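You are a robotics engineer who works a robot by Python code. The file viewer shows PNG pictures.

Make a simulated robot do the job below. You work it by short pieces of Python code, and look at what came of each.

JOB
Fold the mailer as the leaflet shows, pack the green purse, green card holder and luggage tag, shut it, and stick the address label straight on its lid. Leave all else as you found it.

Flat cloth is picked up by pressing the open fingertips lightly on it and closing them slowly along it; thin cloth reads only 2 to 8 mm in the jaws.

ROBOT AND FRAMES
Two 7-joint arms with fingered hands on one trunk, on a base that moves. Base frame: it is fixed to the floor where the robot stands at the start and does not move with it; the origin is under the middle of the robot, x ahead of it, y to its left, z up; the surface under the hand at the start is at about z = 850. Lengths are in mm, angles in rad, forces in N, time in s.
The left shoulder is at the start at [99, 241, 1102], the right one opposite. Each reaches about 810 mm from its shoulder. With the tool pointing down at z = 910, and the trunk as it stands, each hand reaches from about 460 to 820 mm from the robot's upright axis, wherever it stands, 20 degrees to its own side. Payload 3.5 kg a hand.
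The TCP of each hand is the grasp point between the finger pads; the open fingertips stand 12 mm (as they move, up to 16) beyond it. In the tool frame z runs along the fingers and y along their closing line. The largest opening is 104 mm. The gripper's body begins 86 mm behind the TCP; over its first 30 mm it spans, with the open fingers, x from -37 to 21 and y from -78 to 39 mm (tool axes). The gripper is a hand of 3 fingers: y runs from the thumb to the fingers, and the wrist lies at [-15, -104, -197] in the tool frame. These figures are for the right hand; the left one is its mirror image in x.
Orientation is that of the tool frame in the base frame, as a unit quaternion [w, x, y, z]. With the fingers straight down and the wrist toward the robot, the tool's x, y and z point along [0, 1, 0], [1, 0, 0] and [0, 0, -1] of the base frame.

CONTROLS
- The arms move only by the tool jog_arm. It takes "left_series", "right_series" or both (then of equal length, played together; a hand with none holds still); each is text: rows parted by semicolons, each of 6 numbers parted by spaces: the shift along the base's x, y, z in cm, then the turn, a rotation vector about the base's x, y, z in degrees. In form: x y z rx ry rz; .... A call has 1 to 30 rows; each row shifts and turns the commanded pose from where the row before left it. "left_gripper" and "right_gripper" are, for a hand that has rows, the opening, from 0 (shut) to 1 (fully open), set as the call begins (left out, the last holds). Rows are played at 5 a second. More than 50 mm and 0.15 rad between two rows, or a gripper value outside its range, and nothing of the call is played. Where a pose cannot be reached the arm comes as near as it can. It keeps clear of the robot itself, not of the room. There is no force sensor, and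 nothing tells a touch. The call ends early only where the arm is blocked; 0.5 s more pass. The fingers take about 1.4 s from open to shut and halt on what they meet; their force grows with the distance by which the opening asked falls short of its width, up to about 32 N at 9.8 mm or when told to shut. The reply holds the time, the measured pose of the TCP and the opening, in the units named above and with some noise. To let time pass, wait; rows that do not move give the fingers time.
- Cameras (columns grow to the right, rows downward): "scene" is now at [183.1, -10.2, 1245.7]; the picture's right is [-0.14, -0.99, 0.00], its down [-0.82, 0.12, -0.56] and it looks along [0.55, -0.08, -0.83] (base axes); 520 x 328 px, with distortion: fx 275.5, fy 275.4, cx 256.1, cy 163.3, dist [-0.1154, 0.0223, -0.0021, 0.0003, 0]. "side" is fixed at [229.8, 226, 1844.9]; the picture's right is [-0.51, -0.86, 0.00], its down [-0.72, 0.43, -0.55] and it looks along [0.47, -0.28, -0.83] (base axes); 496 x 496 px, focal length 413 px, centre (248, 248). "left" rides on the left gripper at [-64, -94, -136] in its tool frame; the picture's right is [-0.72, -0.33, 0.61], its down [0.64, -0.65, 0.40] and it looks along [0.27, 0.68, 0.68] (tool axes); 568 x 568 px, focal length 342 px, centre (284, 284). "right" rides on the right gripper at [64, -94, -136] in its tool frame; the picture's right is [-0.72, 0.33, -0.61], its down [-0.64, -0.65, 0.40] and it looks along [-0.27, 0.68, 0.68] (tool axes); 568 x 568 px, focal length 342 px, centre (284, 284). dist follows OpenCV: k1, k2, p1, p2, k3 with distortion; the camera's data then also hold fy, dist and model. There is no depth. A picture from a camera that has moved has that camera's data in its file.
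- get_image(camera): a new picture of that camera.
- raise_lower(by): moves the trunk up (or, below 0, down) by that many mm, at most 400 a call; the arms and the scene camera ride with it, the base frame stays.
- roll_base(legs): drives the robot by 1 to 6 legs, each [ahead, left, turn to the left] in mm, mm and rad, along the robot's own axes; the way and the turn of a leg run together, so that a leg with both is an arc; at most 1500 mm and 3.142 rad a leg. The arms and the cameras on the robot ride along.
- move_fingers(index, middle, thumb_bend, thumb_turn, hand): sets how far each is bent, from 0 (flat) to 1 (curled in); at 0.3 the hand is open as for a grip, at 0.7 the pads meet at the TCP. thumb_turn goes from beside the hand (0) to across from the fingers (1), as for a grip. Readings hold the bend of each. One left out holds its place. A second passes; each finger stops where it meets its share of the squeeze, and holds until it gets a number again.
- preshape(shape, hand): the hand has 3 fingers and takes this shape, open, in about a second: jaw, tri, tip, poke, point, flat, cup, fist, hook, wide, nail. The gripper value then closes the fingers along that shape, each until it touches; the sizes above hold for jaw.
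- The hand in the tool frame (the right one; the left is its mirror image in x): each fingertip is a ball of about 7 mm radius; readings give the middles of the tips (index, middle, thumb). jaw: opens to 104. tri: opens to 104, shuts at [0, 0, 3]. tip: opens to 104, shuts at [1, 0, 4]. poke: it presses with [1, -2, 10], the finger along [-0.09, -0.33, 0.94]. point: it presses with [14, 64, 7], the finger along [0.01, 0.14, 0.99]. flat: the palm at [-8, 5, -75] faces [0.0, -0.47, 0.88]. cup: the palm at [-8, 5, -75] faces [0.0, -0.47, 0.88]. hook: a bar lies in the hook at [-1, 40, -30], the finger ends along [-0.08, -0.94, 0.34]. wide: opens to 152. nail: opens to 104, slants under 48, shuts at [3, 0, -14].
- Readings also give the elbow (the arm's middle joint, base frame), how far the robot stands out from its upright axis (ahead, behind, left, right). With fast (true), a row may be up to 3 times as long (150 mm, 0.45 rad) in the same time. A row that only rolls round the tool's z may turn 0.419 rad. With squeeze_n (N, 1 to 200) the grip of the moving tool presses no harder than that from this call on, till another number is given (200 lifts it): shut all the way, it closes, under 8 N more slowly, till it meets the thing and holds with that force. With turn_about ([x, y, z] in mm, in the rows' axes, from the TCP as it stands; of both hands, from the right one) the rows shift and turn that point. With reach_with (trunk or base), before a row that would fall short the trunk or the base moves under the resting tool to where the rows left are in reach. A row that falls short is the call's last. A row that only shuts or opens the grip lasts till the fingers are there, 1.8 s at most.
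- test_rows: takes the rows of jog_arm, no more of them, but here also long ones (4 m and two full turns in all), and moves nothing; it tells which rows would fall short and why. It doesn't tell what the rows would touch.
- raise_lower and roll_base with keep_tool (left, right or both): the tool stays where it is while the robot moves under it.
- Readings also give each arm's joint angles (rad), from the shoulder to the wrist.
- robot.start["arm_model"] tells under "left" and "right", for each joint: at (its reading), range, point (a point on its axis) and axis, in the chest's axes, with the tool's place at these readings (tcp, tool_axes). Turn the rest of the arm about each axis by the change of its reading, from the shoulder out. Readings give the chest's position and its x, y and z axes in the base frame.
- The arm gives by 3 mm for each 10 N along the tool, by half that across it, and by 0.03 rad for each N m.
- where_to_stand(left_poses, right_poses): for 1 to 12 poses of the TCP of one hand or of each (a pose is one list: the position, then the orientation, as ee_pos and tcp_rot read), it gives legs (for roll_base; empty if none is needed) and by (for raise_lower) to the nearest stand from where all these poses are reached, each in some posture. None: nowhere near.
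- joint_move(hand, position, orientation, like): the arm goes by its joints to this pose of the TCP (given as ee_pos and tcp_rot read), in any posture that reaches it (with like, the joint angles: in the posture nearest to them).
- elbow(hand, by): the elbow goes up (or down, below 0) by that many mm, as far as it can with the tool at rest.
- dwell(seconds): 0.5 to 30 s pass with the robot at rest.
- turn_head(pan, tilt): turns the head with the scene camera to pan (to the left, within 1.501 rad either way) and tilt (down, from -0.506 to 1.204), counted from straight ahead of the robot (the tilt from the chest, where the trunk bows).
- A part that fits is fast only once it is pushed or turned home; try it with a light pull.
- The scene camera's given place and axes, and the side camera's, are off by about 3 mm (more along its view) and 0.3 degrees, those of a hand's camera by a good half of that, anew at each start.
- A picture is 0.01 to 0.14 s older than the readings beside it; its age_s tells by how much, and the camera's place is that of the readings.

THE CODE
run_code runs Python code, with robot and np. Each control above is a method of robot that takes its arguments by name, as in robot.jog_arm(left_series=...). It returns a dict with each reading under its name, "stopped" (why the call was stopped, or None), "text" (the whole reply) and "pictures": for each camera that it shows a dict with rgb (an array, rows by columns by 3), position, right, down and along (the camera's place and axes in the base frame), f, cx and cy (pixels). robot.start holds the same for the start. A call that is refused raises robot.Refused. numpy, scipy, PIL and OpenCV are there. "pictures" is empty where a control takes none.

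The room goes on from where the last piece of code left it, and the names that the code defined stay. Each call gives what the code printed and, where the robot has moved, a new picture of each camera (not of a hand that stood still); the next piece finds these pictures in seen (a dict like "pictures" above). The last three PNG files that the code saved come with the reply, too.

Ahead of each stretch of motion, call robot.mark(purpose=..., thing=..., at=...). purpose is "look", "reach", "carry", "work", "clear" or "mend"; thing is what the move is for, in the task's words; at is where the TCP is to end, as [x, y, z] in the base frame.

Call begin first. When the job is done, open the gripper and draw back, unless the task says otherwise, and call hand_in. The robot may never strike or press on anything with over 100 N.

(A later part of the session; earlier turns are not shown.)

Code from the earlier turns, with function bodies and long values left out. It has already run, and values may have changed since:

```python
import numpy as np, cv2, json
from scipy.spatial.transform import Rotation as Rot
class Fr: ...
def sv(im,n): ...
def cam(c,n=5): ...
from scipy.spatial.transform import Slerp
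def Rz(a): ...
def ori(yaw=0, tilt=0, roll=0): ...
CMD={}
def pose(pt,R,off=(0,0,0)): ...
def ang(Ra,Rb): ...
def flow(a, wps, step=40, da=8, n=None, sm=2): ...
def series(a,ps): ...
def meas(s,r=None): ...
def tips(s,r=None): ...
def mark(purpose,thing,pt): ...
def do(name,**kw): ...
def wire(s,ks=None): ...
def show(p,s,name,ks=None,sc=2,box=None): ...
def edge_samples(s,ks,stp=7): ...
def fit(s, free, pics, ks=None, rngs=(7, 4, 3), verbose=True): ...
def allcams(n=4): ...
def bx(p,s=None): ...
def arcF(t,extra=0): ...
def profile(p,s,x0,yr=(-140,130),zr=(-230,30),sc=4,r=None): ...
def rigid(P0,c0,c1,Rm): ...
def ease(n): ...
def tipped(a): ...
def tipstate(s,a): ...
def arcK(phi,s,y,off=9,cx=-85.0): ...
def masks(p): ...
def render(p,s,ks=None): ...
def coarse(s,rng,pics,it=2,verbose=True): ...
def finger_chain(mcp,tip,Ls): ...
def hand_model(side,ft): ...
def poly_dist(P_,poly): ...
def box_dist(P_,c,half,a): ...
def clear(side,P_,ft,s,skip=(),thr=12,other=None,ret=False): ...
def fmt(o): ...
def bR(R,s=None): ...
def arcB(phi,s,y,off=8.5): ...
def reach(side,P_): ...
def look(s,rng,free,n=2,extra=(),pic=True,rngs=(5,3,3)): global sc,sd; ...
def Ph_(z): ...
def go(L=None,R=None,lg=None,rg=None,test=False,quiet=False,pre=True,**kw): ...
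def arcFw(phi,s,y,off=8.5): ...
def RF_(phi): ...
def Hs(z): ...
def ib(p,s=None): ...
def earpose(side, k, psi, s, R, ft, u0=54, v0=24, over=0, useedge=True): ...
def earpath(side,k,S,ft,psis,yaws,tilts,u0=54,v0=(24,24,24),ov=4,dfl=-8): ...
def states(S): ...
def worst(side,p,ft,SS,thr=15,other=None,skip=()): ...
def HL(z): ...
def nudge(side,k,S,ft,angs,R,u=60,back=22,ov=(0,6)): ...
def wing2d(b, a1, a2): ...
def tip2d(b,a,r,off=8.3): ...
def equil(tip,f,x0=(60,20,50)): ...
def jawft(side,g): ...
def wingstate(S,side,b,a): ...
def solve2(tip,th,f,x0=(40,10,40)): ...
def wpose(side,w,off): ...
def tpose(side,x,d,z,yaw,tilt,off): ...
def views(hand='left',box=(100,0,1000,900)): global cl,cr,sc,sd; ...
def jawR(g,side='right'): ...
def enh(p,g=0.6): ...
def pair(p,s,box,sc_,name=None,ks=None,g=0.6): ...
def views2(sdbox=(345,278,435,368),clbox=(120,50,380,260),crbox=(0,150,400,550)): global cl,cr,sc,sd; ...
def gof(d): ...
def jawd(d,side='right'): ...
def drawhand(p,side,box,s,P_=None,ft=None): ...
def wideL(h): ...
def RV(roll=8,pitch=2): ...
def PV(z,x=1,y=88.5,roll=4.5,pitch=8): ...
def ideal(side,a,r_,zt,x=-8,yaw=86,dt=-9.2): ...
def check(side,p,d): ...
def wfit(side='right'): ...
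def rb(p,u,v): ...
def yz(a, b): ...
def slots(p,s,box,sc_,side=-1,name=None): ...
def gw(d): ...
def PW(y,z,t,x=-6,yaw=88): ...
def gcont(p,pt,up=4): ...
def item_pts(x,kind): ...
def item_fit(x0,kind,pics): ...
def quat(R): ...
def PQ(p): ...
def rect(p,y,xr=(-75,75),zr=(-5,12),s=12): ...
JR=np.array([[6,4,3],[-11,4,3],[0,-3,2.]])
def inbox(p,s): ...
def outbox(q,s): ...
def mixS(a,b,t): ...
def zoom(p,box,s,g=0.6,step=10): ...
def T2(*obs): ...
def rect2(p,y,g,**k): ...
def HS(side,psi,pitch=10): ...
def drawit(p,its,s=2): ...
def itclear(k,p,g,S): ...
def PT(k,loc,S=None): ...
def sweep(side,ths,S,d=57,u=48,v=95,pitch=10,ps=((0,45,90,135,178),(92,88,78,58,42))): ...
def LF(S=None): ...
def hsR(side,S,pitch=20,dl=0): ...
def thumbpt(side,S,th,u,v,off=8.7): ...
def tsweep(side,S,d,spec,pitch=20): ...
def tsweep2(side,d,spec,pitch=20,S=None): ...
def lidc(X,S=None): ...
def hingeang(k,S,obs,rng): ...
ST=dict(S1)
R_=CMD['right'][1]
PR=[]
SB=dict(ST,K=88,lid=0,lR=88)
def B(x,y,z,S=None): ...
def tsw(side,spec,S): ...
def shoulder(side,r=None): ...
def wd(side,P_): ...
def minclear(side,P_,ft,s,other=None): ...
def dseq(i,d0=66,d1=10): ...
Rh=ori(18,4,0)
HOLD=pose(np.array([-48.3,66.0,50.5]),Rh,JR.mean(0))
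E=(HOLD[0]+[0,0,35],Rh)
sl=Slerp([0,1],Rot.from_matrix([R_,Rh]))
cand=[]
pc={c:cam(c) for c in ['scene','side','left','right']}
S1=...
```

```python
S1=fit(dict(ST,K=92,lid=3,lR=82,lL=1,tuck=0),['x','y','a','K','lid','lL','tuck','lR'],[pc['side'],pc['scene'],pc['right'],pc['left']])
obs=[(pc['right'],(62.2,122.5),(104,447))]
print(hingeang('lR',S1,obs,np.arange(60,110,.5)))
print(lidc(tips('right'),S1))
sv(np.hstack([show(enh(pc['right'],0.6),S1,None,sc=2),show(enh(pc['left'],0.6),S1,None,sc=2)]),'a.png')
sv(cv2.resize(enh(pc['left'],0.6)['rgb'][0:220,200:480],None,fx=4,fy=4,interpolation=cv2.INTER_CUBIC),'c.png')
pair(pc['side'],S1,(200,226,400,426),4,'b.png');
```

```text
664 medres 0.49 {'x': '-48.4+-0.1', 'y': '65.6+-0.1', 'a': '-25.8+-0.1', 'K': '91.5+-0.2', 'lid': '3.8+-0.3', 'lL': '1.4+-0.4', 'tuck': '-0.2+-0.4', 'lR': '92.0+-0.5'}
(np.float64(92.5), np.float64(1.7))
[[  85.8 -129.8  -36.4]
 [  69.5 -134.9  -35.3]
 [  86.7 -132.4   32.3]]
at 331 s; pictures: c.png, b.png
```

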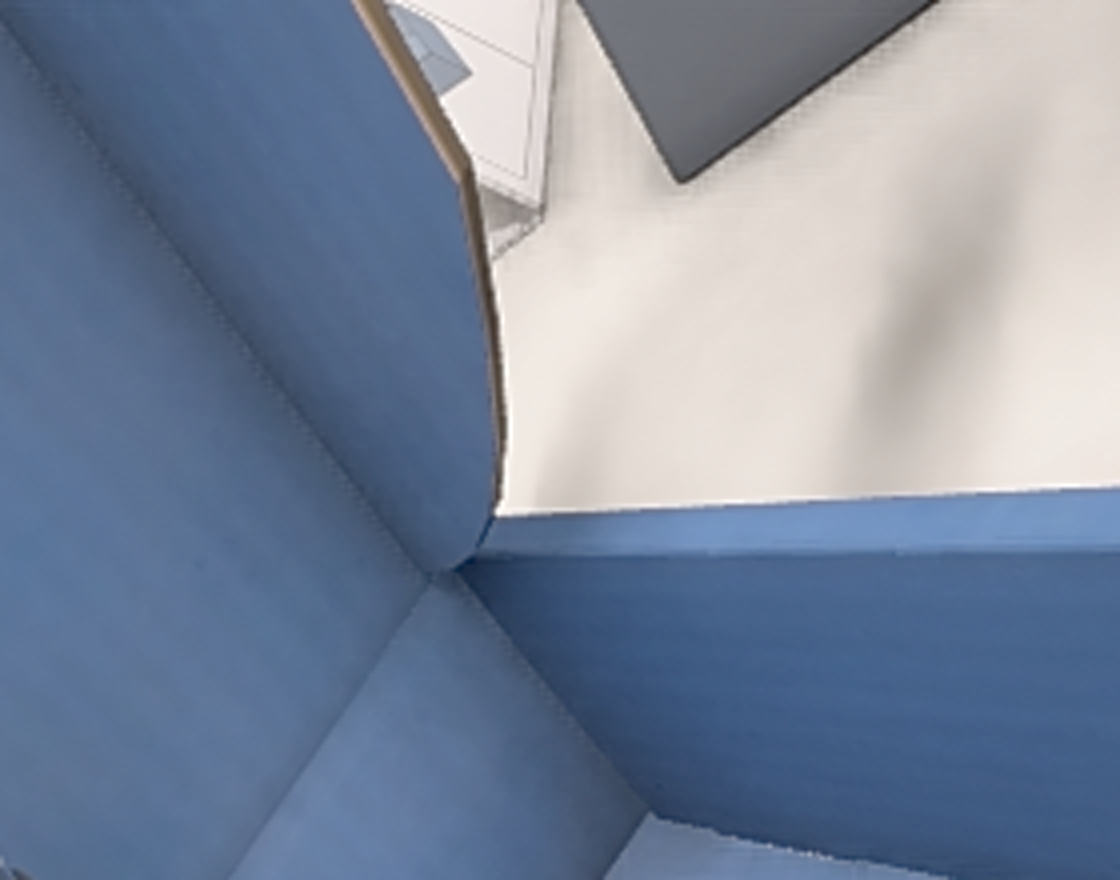

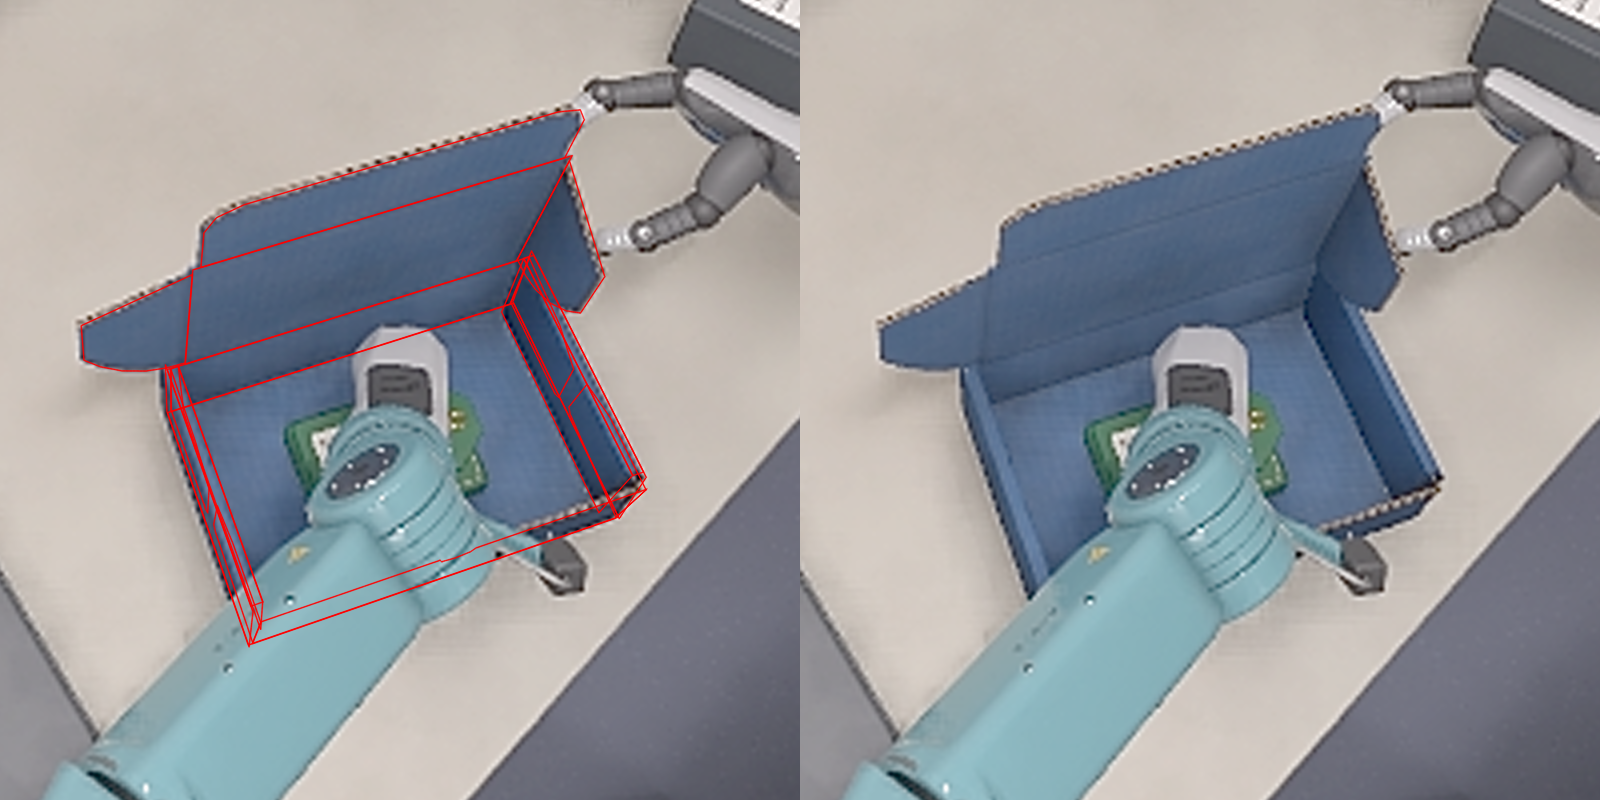

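```python
ST=dict(S1); SB=dict(ST)
Rm=meas('right'); CMD['right']=Rm; R_=Rm[1]
sl=Slerp([0,1],Rot.from_matrix([R_,Rh]))
wp=[(B(48,-150,200),Rz(20)@sl(0.35).as_matrix()),(B(12,-108,246),Rz(15)@sl(0.7).as_matrix()),(B(-12,-45,190),Rz(6)@sl(0.88).as_matrix()),(HOLD[0]+[0,0,45],Rh),(HOLD[0]+[0,0,12],Rh)]
PRs=flow(Rm,wp,step=45,da=8)
spL=[(0,84,68,22,91,4,40,66),(3,54,68,20,91,4,40,66),(10,52,68,14,91,8,40,66),(21,52,69,11,91,12,39,66),(34,52,70,9.5,91,12,37,66),(50,52,70,8.7,91,10,35,66),(67,51,72,8.7,91,8,32,66),(84,50,76,8.7,91,6,29,66),(100,50,80,8.7,91,4,26,66)]
TS=tsw('left',spL,SB)
Lm=meas('left')
sl2=Slerp([0,1],Rot.from_matrix([Lm[1],TS[0][0][1]]))
Lw=[(Lm[0]+[0,0,45],Lm[1]),(B(-20,40,150),sl2(0.1).as_matrix()),(B(-5,140,160),sl2(0.55).as_matrix()),(B(45,212,150),TS[0][0][1]),(B(105,212,145),TS[0][0][1]),TS[0][0]]
PLs=flow(Lm,Lw,step=42,da=8,n=len(PRs))
print(len(PRs),len(PLs))
for i in range(len(PRs)):
    dl=min(66,10+14*max(0,i-0.7))
    print(i,ib(PLs[i][0],ST).round(),ib(PRs[i][0],ST).round(),round(wd('right',PRs[i])),round(wd('left',PLs[i])),'L',fmt(clear('left',PLs[i],jawd(dl,'left'),SB,thr=20,other=(PRs[i],jawd(dseq(i))))),'R',fmt(clear('right',PRs[i],jawd(dseq(i)),SB,thr=15)))
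for P_,s,d in TS: print(s['lL'],ib(P_[0],ST).round(),fmt(clear('left',P_,jawd(d,'left'),s,thr=8,other=(HOLD,JR))),'| R',fmt(clear('right',HOLD,JR,s,thr=20)))
```

```text
14 14
0 [-3.  7. 82.] [  65. -138.  164.] 268 360 L  R 
1 [ -8.  17. 110.] [  61. -141.  172.] 270 350 L  R 
2 [-13.  33. 132.] [  57. -143.  181.] 274 345 L  R 
3 [-15.  55. 146.] [  53. -146.  189.] 279 349 L  R lid/idxtip:15.0 lR/idxtip:15.0
4 [-14.  79. 153.] [  48. -145.  198.] 285 362 L lid/middle:17.7 R 
5 [-10. 104. 156.] [  40. -140.  210.] 279 381 L lL/middle:10.3 lid/middle:10.8 R lR/idxtip:15.0
6 [ -4. 128. 158.] [  31. -129.  222.] 269 403 L lL/middle:3.6 lL/midtip:14.5 lL/index:17.9 R lid/middle:9.9 lid/midtip:9.9 lR/middle:11.7 lR/midtip:11.7 tuck/middle:13.4 tuck/midtip:13.9
7 [  4. 149. 158.] [  20. -115.  230.] 262 428 L lL/middle:-5.4 lL/midtip:5.7 lL/index:7.9 lL/idxtip:14.4 R tuck/middle:-3.3 tuck/midtip:9.6 lid/middle:13.6 lid/midtip:13.6 tuck/index:13.7 lR/midtip:13.7
8 [ 15. 169. 156.] [  9. -96. 227.] 261 454 L lL/index:-1.4 lL/middle:-1.2 lL/midtip:-1.2 lL/idxtip:2.3 R tuck/middle:-1.0
9 [ 29. 187. 153.] [ -1. -71. 209.] 265 481 L lL/idxtip:-0.5 lL/index:6.3 lL/midtip:11.2 lL/middle:19.4 R tuck/palm:9.3 tuck/middle:11.1
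10 [ 46. 201. 151.] [ -6. -46. 180.] 280 508 L lL/idxtip:16.7 R 
11 [ 69. 208. 148.] [ -7. -24. 144.] 303 533 L  R 
12 [ 96. 206. 146.] [ -5.  -9. 106.] 328 554 L  R 
13 [125. 196. 144.] [-3.  0. 65.] 349 573 L  R 
0 [125. 196. 144.]  | R 
3 [120. 167. 143.] lL/thumb:2.4 lL/thtip:3.4 | R 
10 [103. 166. 142.] lL/thumb:-0.8 lL/thtip:0.2 | R 
21 [ 85. 165. 139.] lL/thumb:0.4 lL/thtip:1.2 | R lR/wrist:19.1
34 [ 72. 161. 137.] lL/thtip:1.0 lL/thumb:2.3 | R lR/wrist:19.1
50 [ 62. 153. 136.] lL/thtip:0.2 lL/thumb:5.1 | R 
67 [ 55. 140. 138.] lL/thtip:0.2 | R 
84 [ 51. 126. 143.] lL/thtip:0.2 | R 
100 [ 51. 113. 148.] lL/thtip:0.2 lid/midtip:6.9 lL/midtip:6.9 lid/idxtip:7.4 lL/idxtip:7.8 | R
at 331 s; pictures: none, as the robot has not moved
```

```python
wp=[(B(40,-156,200),Rz(20)@sl(0.35).as_matrix()),(B(-2,-122,243),Rz(20)@sl(0.65).as_matrix()),(B(-25,-55,195),Rz(8)@sl(0.86).as_matrix()),(HOLD[0]+[0,0,45],Rh),(HOLD[0]+[0,0,10],Rh)]
PRs=flow(Rm,wp,step=45,da=7.5)
spL[0]=(0,80,68,20,91,4,44,66); spL[1]=(3,54,68,20,91,4,42,66)
TS=tsw('left',spL,SB)
sl2=Slerp([0,1],Rot.from_matrix([Lm[1],TS[0][0][1]]))
Lw=[(Lm[0]+[0,0,45],Lm[1]),(B(-25,40,145),sl2(0.1).as_matrix()),(B(-25,150,155),sl2(0.55).as_matrix()),(B(25,222,150),TS[0][0][1]),(B(100,212,145),TS[0][0][1]),TS[0][0]]
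PLs=flow(Lm,Lw,step=42,da=8,n=len(PRs))
print(len(PRs),len(PLs))
for i in range(len(PRs)):
    dl=min(66,10+14*max(0,i-0.7))
    print(i,ib(PLs[i][0],ST).round(),ib(PRs[i][0],ST).round(),round(wd('right',PRs[i])),round(wd('left',PLs[i])),'L',fmt(clear('left',PLs[i],jawd(dl,'left'),SB,thr=20,other=(PRs[i],jawd(dseq(i))))),'R',fmt(clear('right',PRs[i],jawd(dseq(i)),SB,thr=15)))
go(L=PLs,R=PRs,test=True)
```

```text
15 15
0 [-4.  7. 80.] [  64. -139.  164.] 266 360 L  R 
1 [ -9.  16. 106.] [  59. -142.  171.] 267 350 L  R 
2 [-16.  31. 127.] [  54. -146.  179.] 269 342 L  R 
3 [-22.  53. 141.] [  49. -149.  186.] 272 341 L  R 
4 [-25.  78. 148.] [  43. -151.  194.] 275 350 L  R 
5 [-25. 106. 151.] [  36. -150.  204.] 276 365 L  R 
6 [-22. 132. 153.] [  25. -144.  215.] 266 385 L  R 
7 [-16. 156. 154.] [  13. -133.  226.] 258 408 L lL/middle:15.4 R 
8 [ -6. 176. 153.] [   1. -118.  230.] 253 434 L lL/middle:19.2 lL/midtip:19.7 R tuck/middle:10.5
9 [  7. 194. 152.] [ -9. -97. 221.] 248 461 L  R 
10 [ 23. 208. 150.] [-16. -71. 201.] 255 487 L  R 
11 [ 44. 215. 149.] [-17. -46. 173.] 274 511 L  R 
12 [ 70. 214. 147.] [-12. -25. 139.] 301 531 L  R 
13 [ 97. 206. 145.] [ -7.  -9. 102.] 328 549 L  R 
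14 [123. 192. 144.] [-3.  0. 63.] 350 563 L  R 
every row is in reach
left fingertips at the last pose, as now bent (base frame): [[643.0, 84.0, 996.0], [651.0, 96.0, 982.0], [651.0, 91.0, 991.0]]
right fingertips at the last pose, as now bent (base frame): [[511.0, -49.0, 909.0], [521.0, -63.0, 909.0], [456.0, -90.0, 906.0]]
at 331 s; pictures: scene, side
```

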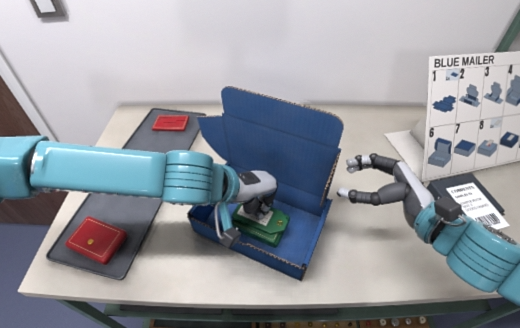

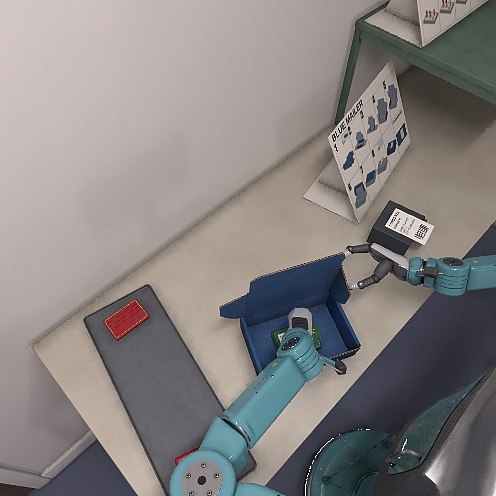

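```python
mark('reach','left lid flap of the mailer',PLs[-1][0])
r=go(L=PLs,R=PRs,lg=gw(66),rg=0)
pc={c:cam(c) for c in ['scene','side','left','right']}
S1=fit(dict(ST),['x','y','a','K','lid','lL','tuck','lR'],[pc['side'],pc['scene'],pc['right'],pc['left']])
print(lidc(tips('left'),S1), ib(tips('right'),S1))
sv(np.hstack([show(enh(pc['right'],0.6),S1,None,sc=2),show(enh(pc['left'],0.6),S1,None,sc=2)]),'a.png')
```

```text
left T [144.4 183.9 142.1] ypr [-25.2  -0.4 -45.9] err [-1.3 -1.3 -1.5] aerr [0.2 0.2 0.2] gap 48.9 bend [0.5, 0.51, 0.52, 1.0]
   tips [[171.1, 162.8, 143.9], [174.8, 175.2, 130.8], [113.7, 196.2, 141.2]] q [1.463, 0.449, -1.414, 0.756, 2.309, -0.967, -0.215]
right T [-49.7  65.3  60.7] ypr [17.7  3.8 -0.1] err [ 0.9 -1.7 -2.3] aerr [-0.2  0.2 -0.3] gap 0.2 bend [0.71, 0.72, 0.75, 1.0]
   tips [[-49.6, 72.8, 57.3], [-46.7, 55.4, 58.4], [-50.4, 64.2, 59.1]] q [1.255, 0.426, -1.518, 2.056, 0.471, -1.445, 1.318]
575 medres 0.24 {'x': '-47.1+-0.1', 'y': '68.0+-0.1', 'a': '-26.0+-0.0', 'K': '89.0+-0.6', 'lid': '7.5+-0.8', 'lL': '2.5+-0.6', 'tuck': '-2.0+-0.5', 'lR': '88.2+-0.9'}
[[ 62.7 180.9 -84.3]
 [ 49.9 193.6 -80.7]
 [ 67.6 185.7 -18.2]] [[ -4.3   3.2  57.3]
 [  5.9 -11.1  58.4]
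 [ -1.3  -4.9  59.1]]
at 335 s; pictures: scene, right, left, side
```

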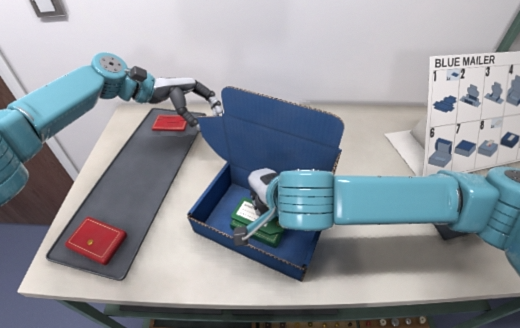

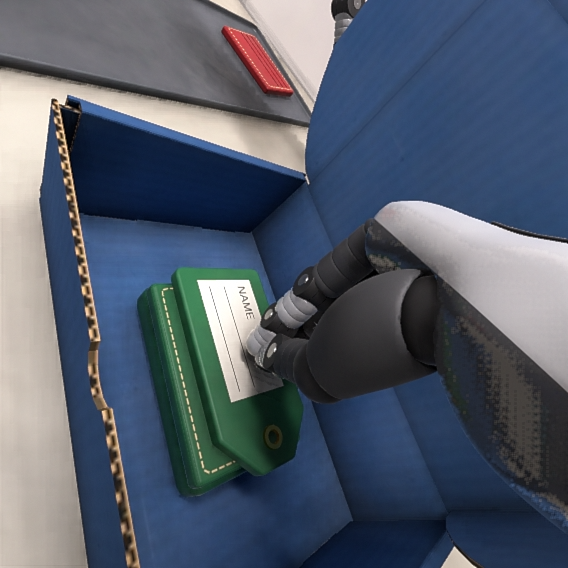

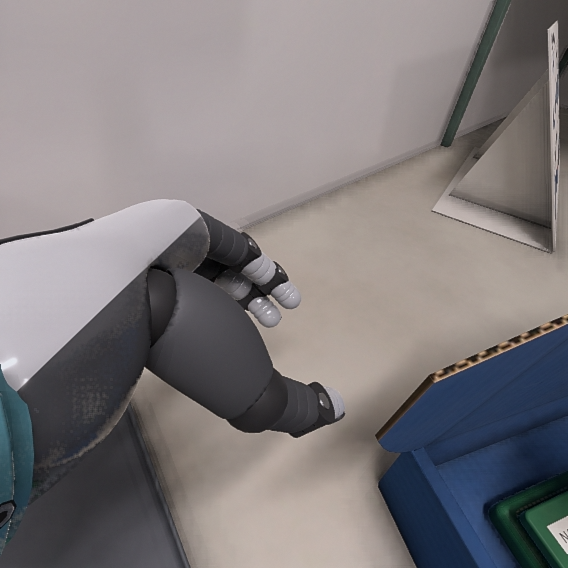

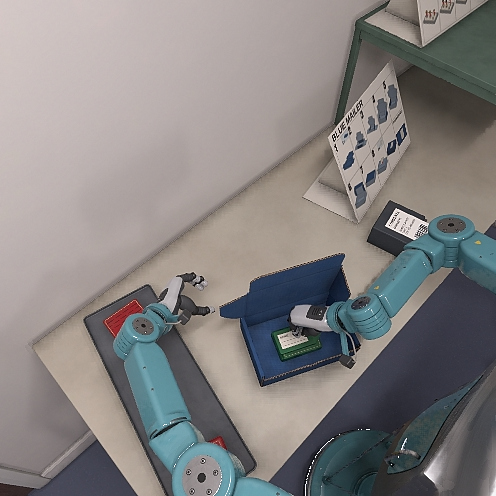

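```python
ST=dict(S1); CMD['left']=meas('left'); CMD['right']=meas('right')
SB=dict(ST,K=91,lid=5,lR=91)
spL=[(0,66,68,20,90,6,43,66),(3,53,68,19,90,6,42,66),(10,52,68,14,91,9,40,66),(21,52,69,11,91,12,39,66),(34,52,70,9.5,91,13,37,66),(50,52,70,8.7,91,11,35,66),(67,51,72,8.7,91,9,32,66),(84,50,76,8.7,91,7,29,66),(100,50,80,8.7,91,5,26,66)]
TS=tsw('left',spL,SB); PL=[q[0] for q in TS]
Rm=CMD['right']; zc=Rm[0][2]-(tips('right')[:,2].min()-50.0)
PRp=[(np.array([*Rm[0][:2],zc-2]),Rm[1]),(np.array([*Rm[0][:2],zc-8]),Rm[1]),(np.array([*Rm[0][:2],zc-10.5]),Rm[1])]
print(zc)
mark('work','left lid flap of the mailer',PL[-1][0])
r=go(L=PL,R=PRp)
pc={c:cam(c) for c in ['scene','side','left','right']}
S1=fit(dict(ST,lL=100,K=91,lid=5),['x','y','a','K','lid','lL','tuck','lR'],[pc['side'],pc['scene'],pc['right'],pc['left']])
print(lidc(tips('left'),S1), ib(tips('right'),S1))
pair(pc['side'],S1,(170,226,370,426),4,'b.png');
```

```text
53.37117606023718
left T [ 47.1 147.2 148.8] ypr [-26.9   1.  -64.2] err [-0.1 -0.   1.3] aerr [-0.4 -0.3 -0. ] gap 53.3 bend [0.5, 0.51, 0.49, 1.0]
   tips [[73.9, 126.8, 153.3], [75.8, 134.8, 136.8], [13.7, 161.1, 146.7]] q [1.239, 0.707, -1.316, 1.328, 2.438, -0.742, -0.084]
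right T [-49.2  68.6  53.5] ypr [17.6  4.8  0.4] err [ 0.5  3.3 10.6] aerr [ 0.8 -0.8 -0. ] gap 0.2 bend [0.71, 0.72, 0.74, 1.0]
   tips [[-49.9, 75.1, 50.0], [-46.2, 58.7, 51.1], [-49.9, 67.5, 51.9]] q [1.229, 0.422, -1.529, 2.04, 0.431, -1.421, 1.325]
558 medres 0.33 {'x': '-46.2+-0.1', 'y': '67.1+-0.1', 'a': '-26.0+-0.0', 'K': '91.5+-0.3', 'lid': '4.0+-0.5', 'lL': '100.3+-0.7', 'tuck': '-0.4+-0.5', 'lR': '89.2+-0.9'}
[[ 80.3 106.4 -14.8]
 [ 64.1 114.3 -11.4]
 [ 80.3 110.8  54.7]] [[-6.8  5.6 50. ]
 [ 3.7 -7.5 51.1]
 [-3.5 -1.2 51.9]]
at 337 s; pictures: scene, right, left, side, b.png
```

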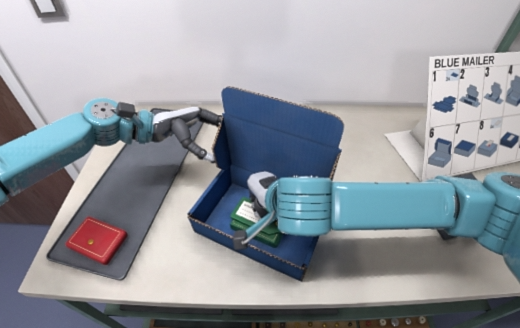

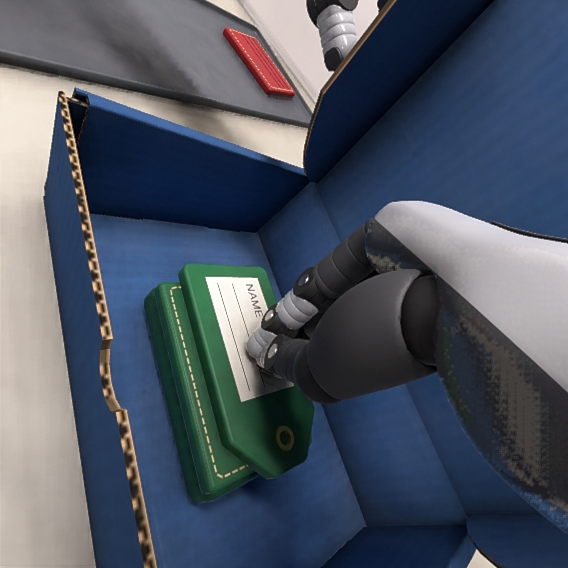

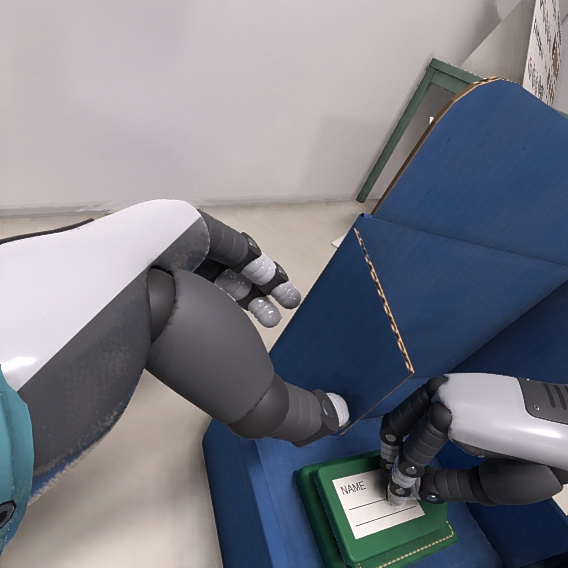

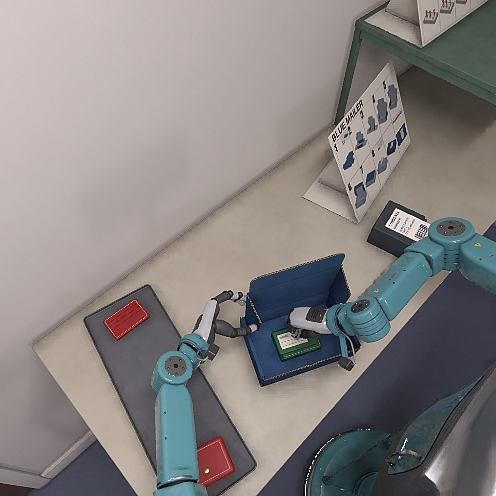

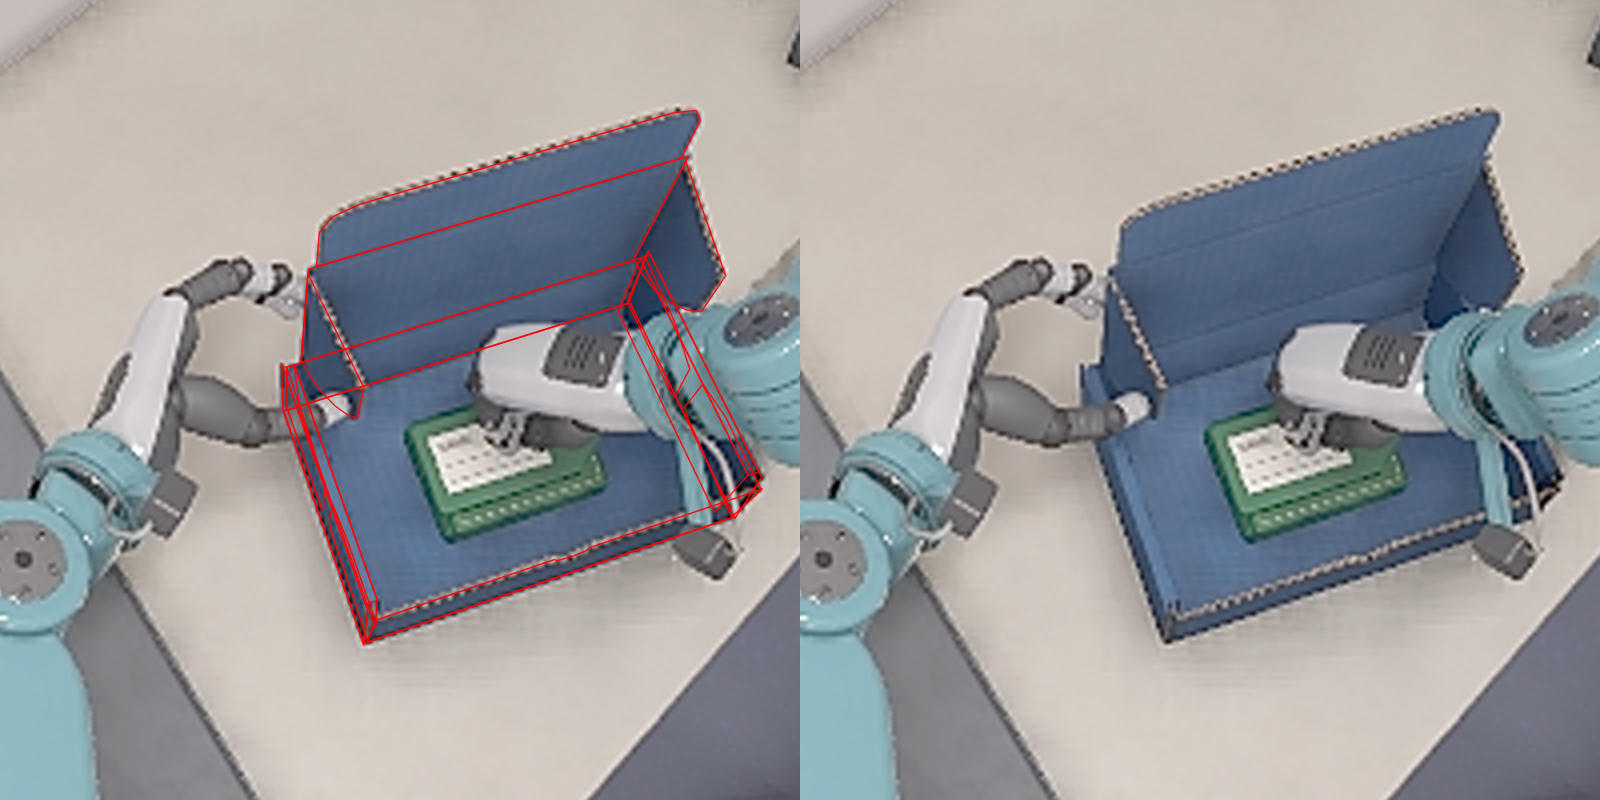

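```python
ST=dict(S1); CMD['left']=meas('left'); R_=CMD['left'][1]
PL=[]
for th,u,d,K_,ld in [(121,51,63,91,4),(139,50,51,91,4),(156,48,38,91,3.5),(170,47,26,91,3),(177,46,20,91,3)]:
    s=dict(ST,K=K_,lid=ld,lL=th); P_=pose(thumbpt('left',s,th,u,80,8.7),R_,jawd(d,'left')[2]); PL.append(P_)
    print(th,fmt(clear('left',P_,jawd(d,'left'),s,thr=8,other=(meas('right'),JR))),'|',fmt(clear('right',meas('right'),JR,s,thr=15)))
mark('work','left lid flap of the mailer',PL[-1][0])
r=go(L=PL+[PL[-1]],lg=0,squeeze_n=14)
if r['left_finger_gap']>6: r=do('dwell',seconds=0.5)
print(r['left_finger_gap'],lidc(tips('left')))
```

```text
121 lL/thtip:0.2 lid/midtip:5.9 lid/idxtip:7.0 | 
139 lL/thtip:0.2 lid/midtip:2.7 lid/idxtip:3.9 | 
156 lL/thtip:0.2 lid/midtip:1.8 lid/idxtip:2.8 | 
170 lL/thtip:0.2 lid/midtip:0.7 lid/idxtip:1.5 lL/midtip:7.5 | 
177 lL/thtip:0.2 lid/midtip:0.3 lid/idxtip:1.2 lL/midtip:2.5 lid/thtip:2.6 lL/idxtip:3.7 | 
left T [ 45.   94.6 151.5] ypr [-26.7   0.8 -64. ] err [-0.4 -2.6 -0.8] aerr [ 0.2 -0.   0.1] gap 9.7 bend [0.72, 0.72, 0.58, 1.0]
   tips [[43.6, 90.3, 156.2], [48.4, 95.4, 140.6], [26.0, 101.2, 149.9]] q [1.283, 0.627, -1.386, 1.361, 2.4, -0.623, -0.003]
1.1 [[86.2 61.1  1.1]
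 [67.1 67.6  0.2]
 [80.2 64.  19.3]]
at 341 s; pictures: scene, left, side
```

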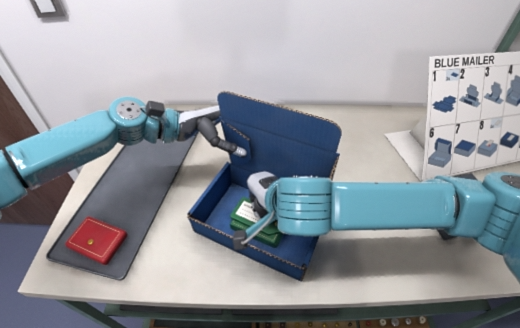

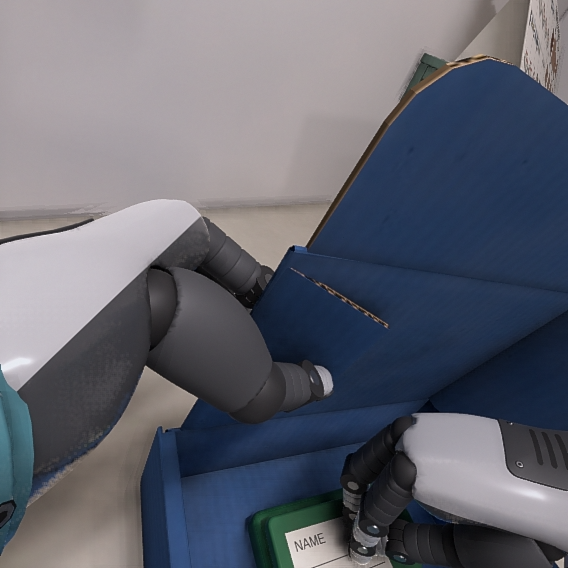

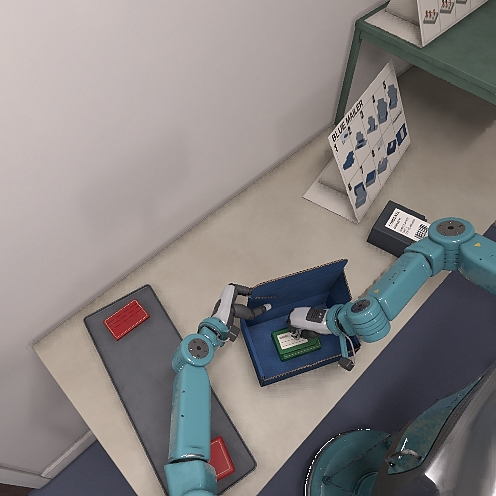

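```python
pc={c:cam(c) for c in ['scene','side','left','right']}
S1=fit(dict(ST,lL=177,K=92,lid=10),['x','y','a','K','lid','tuck','lR','F'],[pc['side'],pc['scene'],pc['right'],pc['left']])
ST=dict(S1); print(lidc(tips('left')))
def lidpt(S,v,y,n):
    o,av,ay,an=LF(S); return o+v*av+y*ay+n*an
def tuckpt(S,u,y,off=8.6):
    o,av,ay,an=LF(S); t=np.radians(S['tuck']); return o+150*av+y*ay+u*(np.cos(t)*av+np.sin(t)*an)+off*(np.sin(t)*av-np.cos(t)*an)
SB=dict(ST,K=91,lid=7,lL=92,lR=91,tuck=0)
A=SB['a']
def Lori(tilt): return ori(A,tilt,0)
print(Lori(20)[:,2], ori(A,0,0)[:,1])
D=58; jl=jawd(D,'left')
for hd in (25,35,45):
  for pit in (-10,0):
    Rs=Rz(A+hd)@ori(0,0,0); 
    Rs=Rz(A)@HS('right',hd,pit)
    print(hd,pit,(Rz(-A)@Rs).round(2).T.tolist())
    P_=pose(lidpt(SB,128,0,8.6),Rs,JR[0])
    s=dict(SB,tuck=90); PLx=pose(tuckpt(s,44,0),Lori(-22),jl[2])
    print('  wd',round(wd('right',P_)),lidc(P_[0]+JR@Rs.T,SB).tolist(),fmt(clear('right',P_,JR,s,thr=12,other=(PLx,jl))),reach('right',[(CMD['right'][0]+[-30,0,100],CMD['right'][1]),P_]))
```

```text
533 medres 0.33 {'x': '-46.2+-0.0', 'y': '67.3+-0.1', 'a': '-25.9+-0.0', 'K': '91.1+-0.2', 'lid': '8.4+-0.4', 'tuck': '-0.4+-0.7', 'lR': '89.1+-0.9', 'F': '85.2+-0.2'}
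[[86.2 60.8 -4.6]
 [67.  67.4 -4.1]
 [81.4 63.7 14. ]]
[ 0.3 -0.1 -0.9] [ 0.9 -0.4  0. ]
25 -10 [[-0.16, -0.07, 0.98], [0.42, -0.91, 0.0], [0.89, 0.42, 0.17]]
  wd 460 [[128.0, 0.0, 8.6], [111.0, 1.2, 8.3], [122.4, 6.4, 12.3]] lid/midtip:0.3 lid/idxtip:0.6 otherhand/idxtip:1.8 lid/middle:1.9 lid/thtip:3.8 otherhand/thtip:5.8 tuck/thumb:7.1 lid/index:9.0 otherhand/index:9.9 otherhand/midtip:9.9 tuck/thtip:11.0 every row is in reach
25 0 [[0.0, 0.0, 1.0], [0.42, -0.91, 0.0], [0.91, 0.42, -0.0]]
  wd 441 [[128.0, 0.0, 8.6], [111.2, 0.0, 11.0], [122.6, 5.9, 13.3]] tuck/thumb:-2.0 lid/idxtip:0.6 tuck/index:1.2 otherhand/idxtip:1.8 lid/midtip:3.0 tuck/palm:3.0 lid/middle:4.5 lid/thtip:4.8 otherhand/thtip:6.7 tuck/thtip:7.8 otherhand/thumb:8.3 lid/index:8.8 otherhand/index:9.7 otherhand/midtip:11.1 tuck/idxtip:11.7 every row is in reach
35 -10 [[-0.14, -0.1, 0.98], [0.57, -0.82, 0.0], [0.81, 0.56, 0.17]]
  wd 427 [[128.0, 0.0, 8.6], [111.1, 1.7, 8.5], [122.5, 5.8, 13.4]] lid/middle:-1.0 lid/midtip:-1.0 lid/idxtip:0.6 otherhand/idxtip:1.8 lid/thtip:4.9 lid/index:6.7 otherhand/thtip:6.8 tuck/thumb:7.1 otherhand/index:8.2 otherhand/midtip:9.3 tuck/thtip:10.7 otherhand/middle:11.5 otherhand/thumb:11.8 every row is in reach
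35 0 [[0.0, 0.0, 1.0], [0.57, -0.82, 0.0], [0.82, 0.57, -0.0]]
  wd 406 [[128.0, 0.0, 8.6], [111.2, -0.0, 11.0], [122.7, 5.2, 14.2]] tuck/palm:-2.9 tuck/thumb:-2.0 lid/idxtip:0.6 lid/middle:1.4 lid/midtip:1.4 tuck/index:1.6 otherhand/idxtip:1.8 lid/thtip:5.7 lid/index:6.5 otherhand/thumb:6.5 tuck/thtip:7.5 otherhand/thtip:7.7 otherhand/index:7.9 otherhand/midtip:10.2 every row is in reach
45 -10 [[-0.12, -0.12, 0.98], [0.71, -0.71, 0.0], [0.7, 0.7, 0.17]]
  wd 397 [[128.0, 0.0, 8.6], [111.1, 2.1, 8.9], [122.7, 5.0, 14.3]] lid/middle:-3.7 lid/midtip:-3.7 lid/idxtip:0.6 otherhand/idxtip:1.8 lid/index:4.2 lid/thtip:5.8 otherhand/index:6.3 tuck/thumb:6.7 otherhand/thtip:7.9 otherhand/midtip:8.7 otherhand/middle:10.2 tuck/thtip:10.6 otherhand/thumb:11.4 every row is in reach
45 0 [[0.0, 0.0, 1.0], [0.71, -0.71, 0.0], [0.71, 0.71, -0.0]]
  wd 374 [[128.0, 0.0, 8.6], [111.2, 0.0, 11.0], [122.8, 4.2, 15.0]] tuck/palm:-3.2 tuck/thumb:-2.8 lid/middle:-1.7 lid/midtip:-1.7 lid/idxtip:0.6 otherhand/idxtip:1.8 tuck/index:3.3 lid/index:3.9 otherhand/index:5.9 otherhand/thumb:6.4 lid/thtip:6.5 tuck/thtip:7.3 otherhand/thtip:8.7 otherhand/midtip:9.4 otherhand/middle:10.7 every row is in reach
at 341 s; pictures: scene, side
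```

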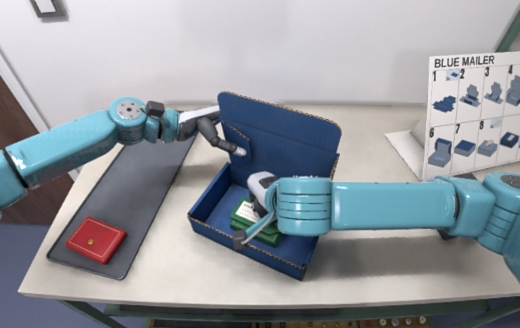

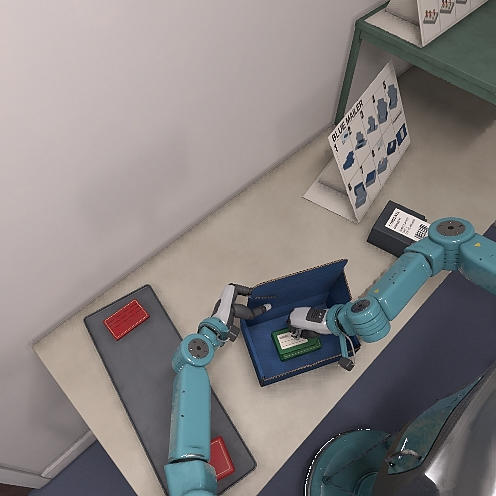

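```python
def Rbox(z,y):
    z=np.array(z,float); z/=np.linalg.norm(z); y=np.array(y,float); y-=z*(y@z); y/=np.linalg.norm(y); return Rz(A)@np.c_[np.cross(y,z),y,z]
def Rstop(hd,pit):
    h,p=np.radians([hd,pit]); return Rbox([np.cos(h)*np.cos(p),np.sin(h)*np.cos(p),-np.sin(p)],[-np.sin(h),np.cos(h),0])
Lm=meas('left'); Rm=meas('right')
for hd,pit in ((0,-5),(10,-5),(10,0),(20,-5)):
    Rs=Rstop(hd,pit); P_=pose(lidpt(SB,130,0,8.6),Rs,JR[1])
    print(hd,pit,'rot',round(ang(Rs,Rm[1])),'wd',round(wd('right',P_)),lidc(P_[0]+JR@Rs.T,SB).tolist())
    for th in (80,90):
        s=dict(SB,tuck=th); PLx=pose(tuckpt(s,44,0),Lori(-22),jl[2]); print('    ',th,fmt(clear('right',P_,JR,s,thr=10,other=(PLx,jl))))
    print('   ',reach('right',[(CMD['right'][0]+[-30,0,100],CMD['right'][1]),P_]))
print('left fold')
for tl in (-10,-22,-30):
  for th,u in ((0,56),(0,48),(20,52),(40,49),(60,47),(80,45),(105,42)):
    s=dict(SB,tuck=th); P_=pose(tuckpt(s,u,0),Lori(tl),jl[2])
    print(tl,th,ib(P_[0],ST).round(),round(wd('left',P_)),lidc(P_[0]+jl@P_[1].T,s)[0].tolist(),fmt(clear('left',P_,jl,s,thr=6)))
```

```text
0 -5 rot 102 wd 338 [[113.0, 0.0, 9.5], [130.0, 0.0, 8.6], [119.1, -7.0, 10.2]]
     80 lid/midtip:0.6 lid/idxtip:1.5 lid/thtip:1.7 otherhand/midtip:4.9 lid/middle:9.5
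     90 lid/midtip:0.6 lid/idxtip:1.5 lid/thtip:1.7 otherhand/midtip:1.7 otherhand/thtip:4.5 tuck/middle:7.4 otherhand/idxtip:9.1 lid/middle:9.5 otherhand/middle:10.0
    every row is in reach
10 -5 rot 105 wd 320 [[113.0, 0.3, 9.5], [130.0, 0.0, 8.6], [118.9, -6.9, 9.0]]
     80 lid/thtip:0.5 lid/midtip:0.6 lid/idxtip:1.5 otherhand/midtip:4.9
     90 lid/thtip:0.5 lid/midtip:0.6 lid/idxtip:1.5 otherhand/midtip:1.7 otherhand/thtip:3.6 tuck/middle:7.0 otherhand/idxtip:9.1
    every row is in reach
10 0 rot 101 wd 310 [[113.2, 0.0, 11.0], [130.0, 0.0, 8.6], [119.1, -7.1, 9.9]]
     80 lid/midtip:0.6 lid/thtip:1.4 lid/idxtip:3.0 otherhand/midtip:4.9
     90 lid/midtip:0.6 lid/thtip:1.4 otherhand/midtip:1.7 tuck/middle:2.2 lid/idxtip:3.0 otherhand/thtip:4.3 tuck/midtip:9.8 otherhand/idxtip:10.0
    every row is in reach
20 -5 rot 109 wd 311 [[113.0, 0.5, 9.6], [130.0, 0.0, 8.6], [118.7, -6.6, 7.8]]
     80 lid/thtip:-0.7 lid/midtip:0.6 lid/idxtip:1.6 otherhand/midtip:4.9 lid/thumb:9.1 otherhand/thtip:9.4
     90 lid/thtip:-0.7 lid/midtip:0.6 lid/idxtip:1.6 otherhand/midtip:1.7 otherhand/thtip:2.7 tuck/middle:6.8 lid/thumb:9.1 otherhand/idxtip:9.2
    every row is in reach
left fold
-10 0 [ 85.   0. 275.] 491 [187.5, -6.0, -63.6] tuck/thtip:-1.9 tuck/thumb:5.2
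-10 0 [ 86.   0. 268.] 490 [179.5, -6.0, -63.6] tuck/thtip:-3.7 tuck/thumb:-2.3
-10 20 [ 67.   0. 269.] 473 [183.3, -6.0, -45.3] tuck/thtip:0.1
-10 40 [ 53.   0. 258.] 457 [174.6, -6.0, -30.1] tuck/thtip:0.1
-10 60 [ 44.   0. 244.] 444 [162.5, -6.0, -18.6] tuck/thtip:0.1
-10 80 [ 39.   0. 229.] 437 [147.8, -6.0, -12.2] tuck/thtip:0.1 lid/idxtip:4.2 lid/midtip:4.3 tuck/idxtip:4.4 tuck/midtip:4.5
-10 105 [ 42.   0. 210.] 437 [128.9, -6.0, -12.2] tuck/thtip:0.1 lid/idxtip:4.2 lid/midtip:4.3
-22 0 [ 84.   0. 269.] 535 [176.5, -6.0, -58.5] tuck/thtip:0.1
-22 0 [ 85.   0. 261.] 534 [168.5, -6.0, -58.5] tuck/thtip:0.1 tuck/thumb:1.5
-22 20 [ 66.   0. 263.] 517 [172.3, -6.0, -40.2] tuck/thtip:0.1
-22 40 [ 52.   0. 252.] 501 [163.5, -6.0, -25.0] tuck/thtip:0.1
-22 60 [ 43.   0. 238.] 488 [151.4, -6.0, -13.5] tuck/thtip:0.1 lid/idxtip:5.6 tuck/idxtip:5.6 lid/midtip:5.8 tuck/midtip:5.8
-22 80 [ 38.   0. 223.] 481 [136.8, -6.0, -7.1] lid/idxtip:-0.9 lid/midtip:-0.7 tuck/thtip:0.1
-22 105 [ 41.   0. 204.] 481 [117.9, -6.0, -7.1] lid/idxtip:-0.9 lid/midtip:-0.7 tuck/thtip:0.1
-30 0 [ 82.   0. 265.] 563 [169.8, -6.0, -53.9] tuck/thtip:0.1
-30 0 [ 84.   0. 258.] 563 [161.8, -6.0, -53.9] tuck/thtip:0.1 tuck/thumb:4.2
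-30 20 [ 65.   0. 259.] 545 [165.6, -6.0, -35.6] tuck/thtip:0.1
-30 40 [ 51.   0. 248.] 529 [156.9, -6.0, -20.4] tuck/thtip:0.1
-30 60 [ 41.   0. 234.] 517 [144.8, -6.0, -8.9] tuck/thtip:0.1 lid/idxtip:0.9 lid/midtip:1.1 tuck/idxtip:2.4 tuck/midtip:2.5
-30 80 [ 37.   0. 219.] 510 [130.1, -6.0, -2.5] lid/idxtip:-5.5 lid/midtip:-5.3 tuck/thtip:0.1
-30 105 [ 40.   0. 200.] 510 [111.3, -6.0, -2.5] lid/idxtip:-5.5 lid/midtip:-5.3 tuck/thtip:0.1
at 341 s; pictures: scene, side
```

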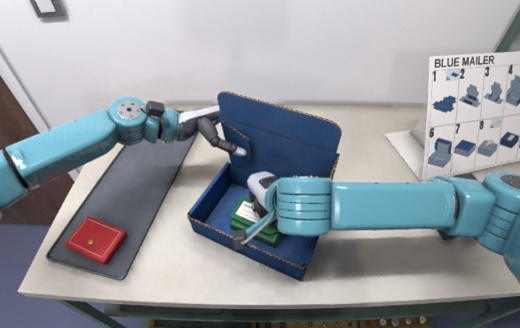

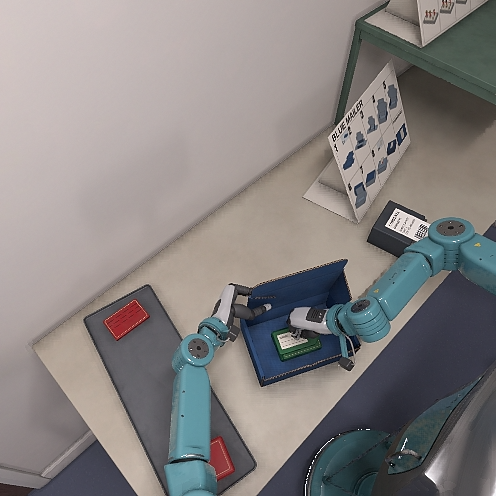

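```python
CMD['left']=meas('left'); R_=CMD['left'][1]
PL=[];DL=[];SL=[]
for th,u,d,K_,ld,of in [(172,45,24,91,8,8.7),(158,45,35,91,7,8.7),(138,45,48,91,6,8.7),(118,45,58,91,6,8.7),(98,45,58,91,6,9),(88,44,58,91,6,21)]:
    s=dict(ST,K=K_,lid=ld,lL=max(th,92)); PL.append(pose(thumbpt('left',dict(s,lL=th),th,u,81,of),R_,jawd(d,'left')[2])); DL.append(d); SL.append(s)
TL=-15
Lpre=pose(tuckpt(SB,55,0,24),Lori(TL),jl[2])
sl2=Slerp([0,1],Rot.from_matrix([R_,Lpre[1]]))
Lw=[(B(62,150,215),sl2(0.25).as_matrix()),(B(95,135,290),sl2(0.6).as_matrix()),(B(112,60,290),sl2(0.9).as_matrix()),Lpre]
PL2=flow(PL[-1],Lw,step=42,da=8)
Rs=Rstop(0,-2); Rpre=pose(lidpt(SB,132,0,22),Rs,JR[1]); sl=Slerp([0,1],Rot.from_matrix([Rm[1],Rs]))
Rw=[(Rm[0]+[0,0,35],sl(0.04).as_matrix()),(B(-12,0,150),sl(0.5).as_matrix()),(B(5,0,190),sl(0.9).as_matrix()),Rpre]
PR2=flow(Rm,Rw,step=42,da=8)
N=max(len(PL2)+6,len(PR2)+4)
PL2=flow(PL[-1],Lw,step=42,da=8,n=N-6); PR2=flow(Rm,Rw,step=42,da=8,n=N-4)
PLa=PL+PL2; PRa=[Rm]*4+PR2
for i in range(N):
    s=SL[i] if i<6 else SB; d=DL[i] if i<6 else D
    print(i,ib(PLa[i][0],ST).round(),ib(PRa[i][0],ST).round(),round(wd('left',PLa[i])),round(wd('right',PRa[i])),'L',fmt(clear('left',PLa[i],jawd(d,'left'),s,thr=15,other=(PRa[i],JR))),'R',fmt(clear('right',PRa[i],JR,s,thr=20)))
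PRc=[CMD['right']]*4+PR2
print(robot.test_rows(left_series=series(CMD['left'],PLa),right_series=series(CMD['right'],PRc))['text'].split('\n')[0])
```

```text
0 [ 60.  69. 151.] [-4. -0. 53.] 480 353 L lid/midtip:-0.6 lL/thtip:0.2 lid/idxtip:1.6 lL/midtip:4.8 lid/thtip:6.4 lL/idxtip:8.0 lid/index:9.9 lL/thumb:13.1 lid/middle:14.3 lL/index:14.6 R 
1 [ 57.  74. 150.] [-4. -0. 53.] 480 353 L lL/thtip:0.2 lid/midtip:0.5 lid/idxtip:2.4 lid/index:10.8 lL/midtip:12.6 R 
2 [ 54.  85. 149.] [-4. -0. 53.] 482 353 L lL/thtip:0.2 lid/midtip:2.1 lid/idxtip:3.7 lid/index:11.8 lL/midtip:14.9 R 
3 [ 51.  99. 149.] [-4. -0. 53.] 487 353 L lL/thtip:0.2 lid/midtip:4.8 lid/idxtip:6.4 lL/midtip:7.6 lL/idxtip:12.9 lid/index:13.7 lL/index:14.2 R 
4 [ 50. 115. 148.] [-4. -0. 80.] 493 343 L lL/thtip:0.5 lid/idxtip:4.4 lL/idxtip:4.4 lid/midtip:4.9 lL/midtip:4.9 lid/index:14.8 lL/index:14.8 R 
5 [ 52. 135. 149.] [-5. -0. 99.] 505 337 L  R 
6 [ 56. 141. 175.] [ -7.  -0. 111.] 499 333 L  R 
7 [ 61. 145. 200.] [ -8.  -0. 122.] 498 331 L  R 
8 [ 68. 146. 224.] [ -9.  -0. 132.] 500 329 L  R 
9 [ 76. 144. 246.] [-10.  -0. 142.] 505 327 L  R 
10 [ 85. 138. 266.] [-10.  -0. 152.] 512 326 L  R 
11 [ 93. 128. 281.] [ -7.  -0. 160.] 519 326 L  R 
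12 [100. 111. 288.] [ -4.  -0. 168.] 524 326 L  R 
13 [105.  88. 289.] [ -1.  -0. 176.] 527 325 L  R 
14 [107.  61. 287.] [  5.  -0. 183.] 529 325 L  R 
15 [105.  32. 282.] [ 16.  -2. 187.] 527 326 L  R 
16 [100.   0. 274.] [ 33.  -4. 189.] 525 329 L tuck/thtip:14.0 R lid/midtip:14.0 lid/thtip:15.6 lid/idxtip:15.8
every row is in reach
at 341 s; pictures: scene, side
```

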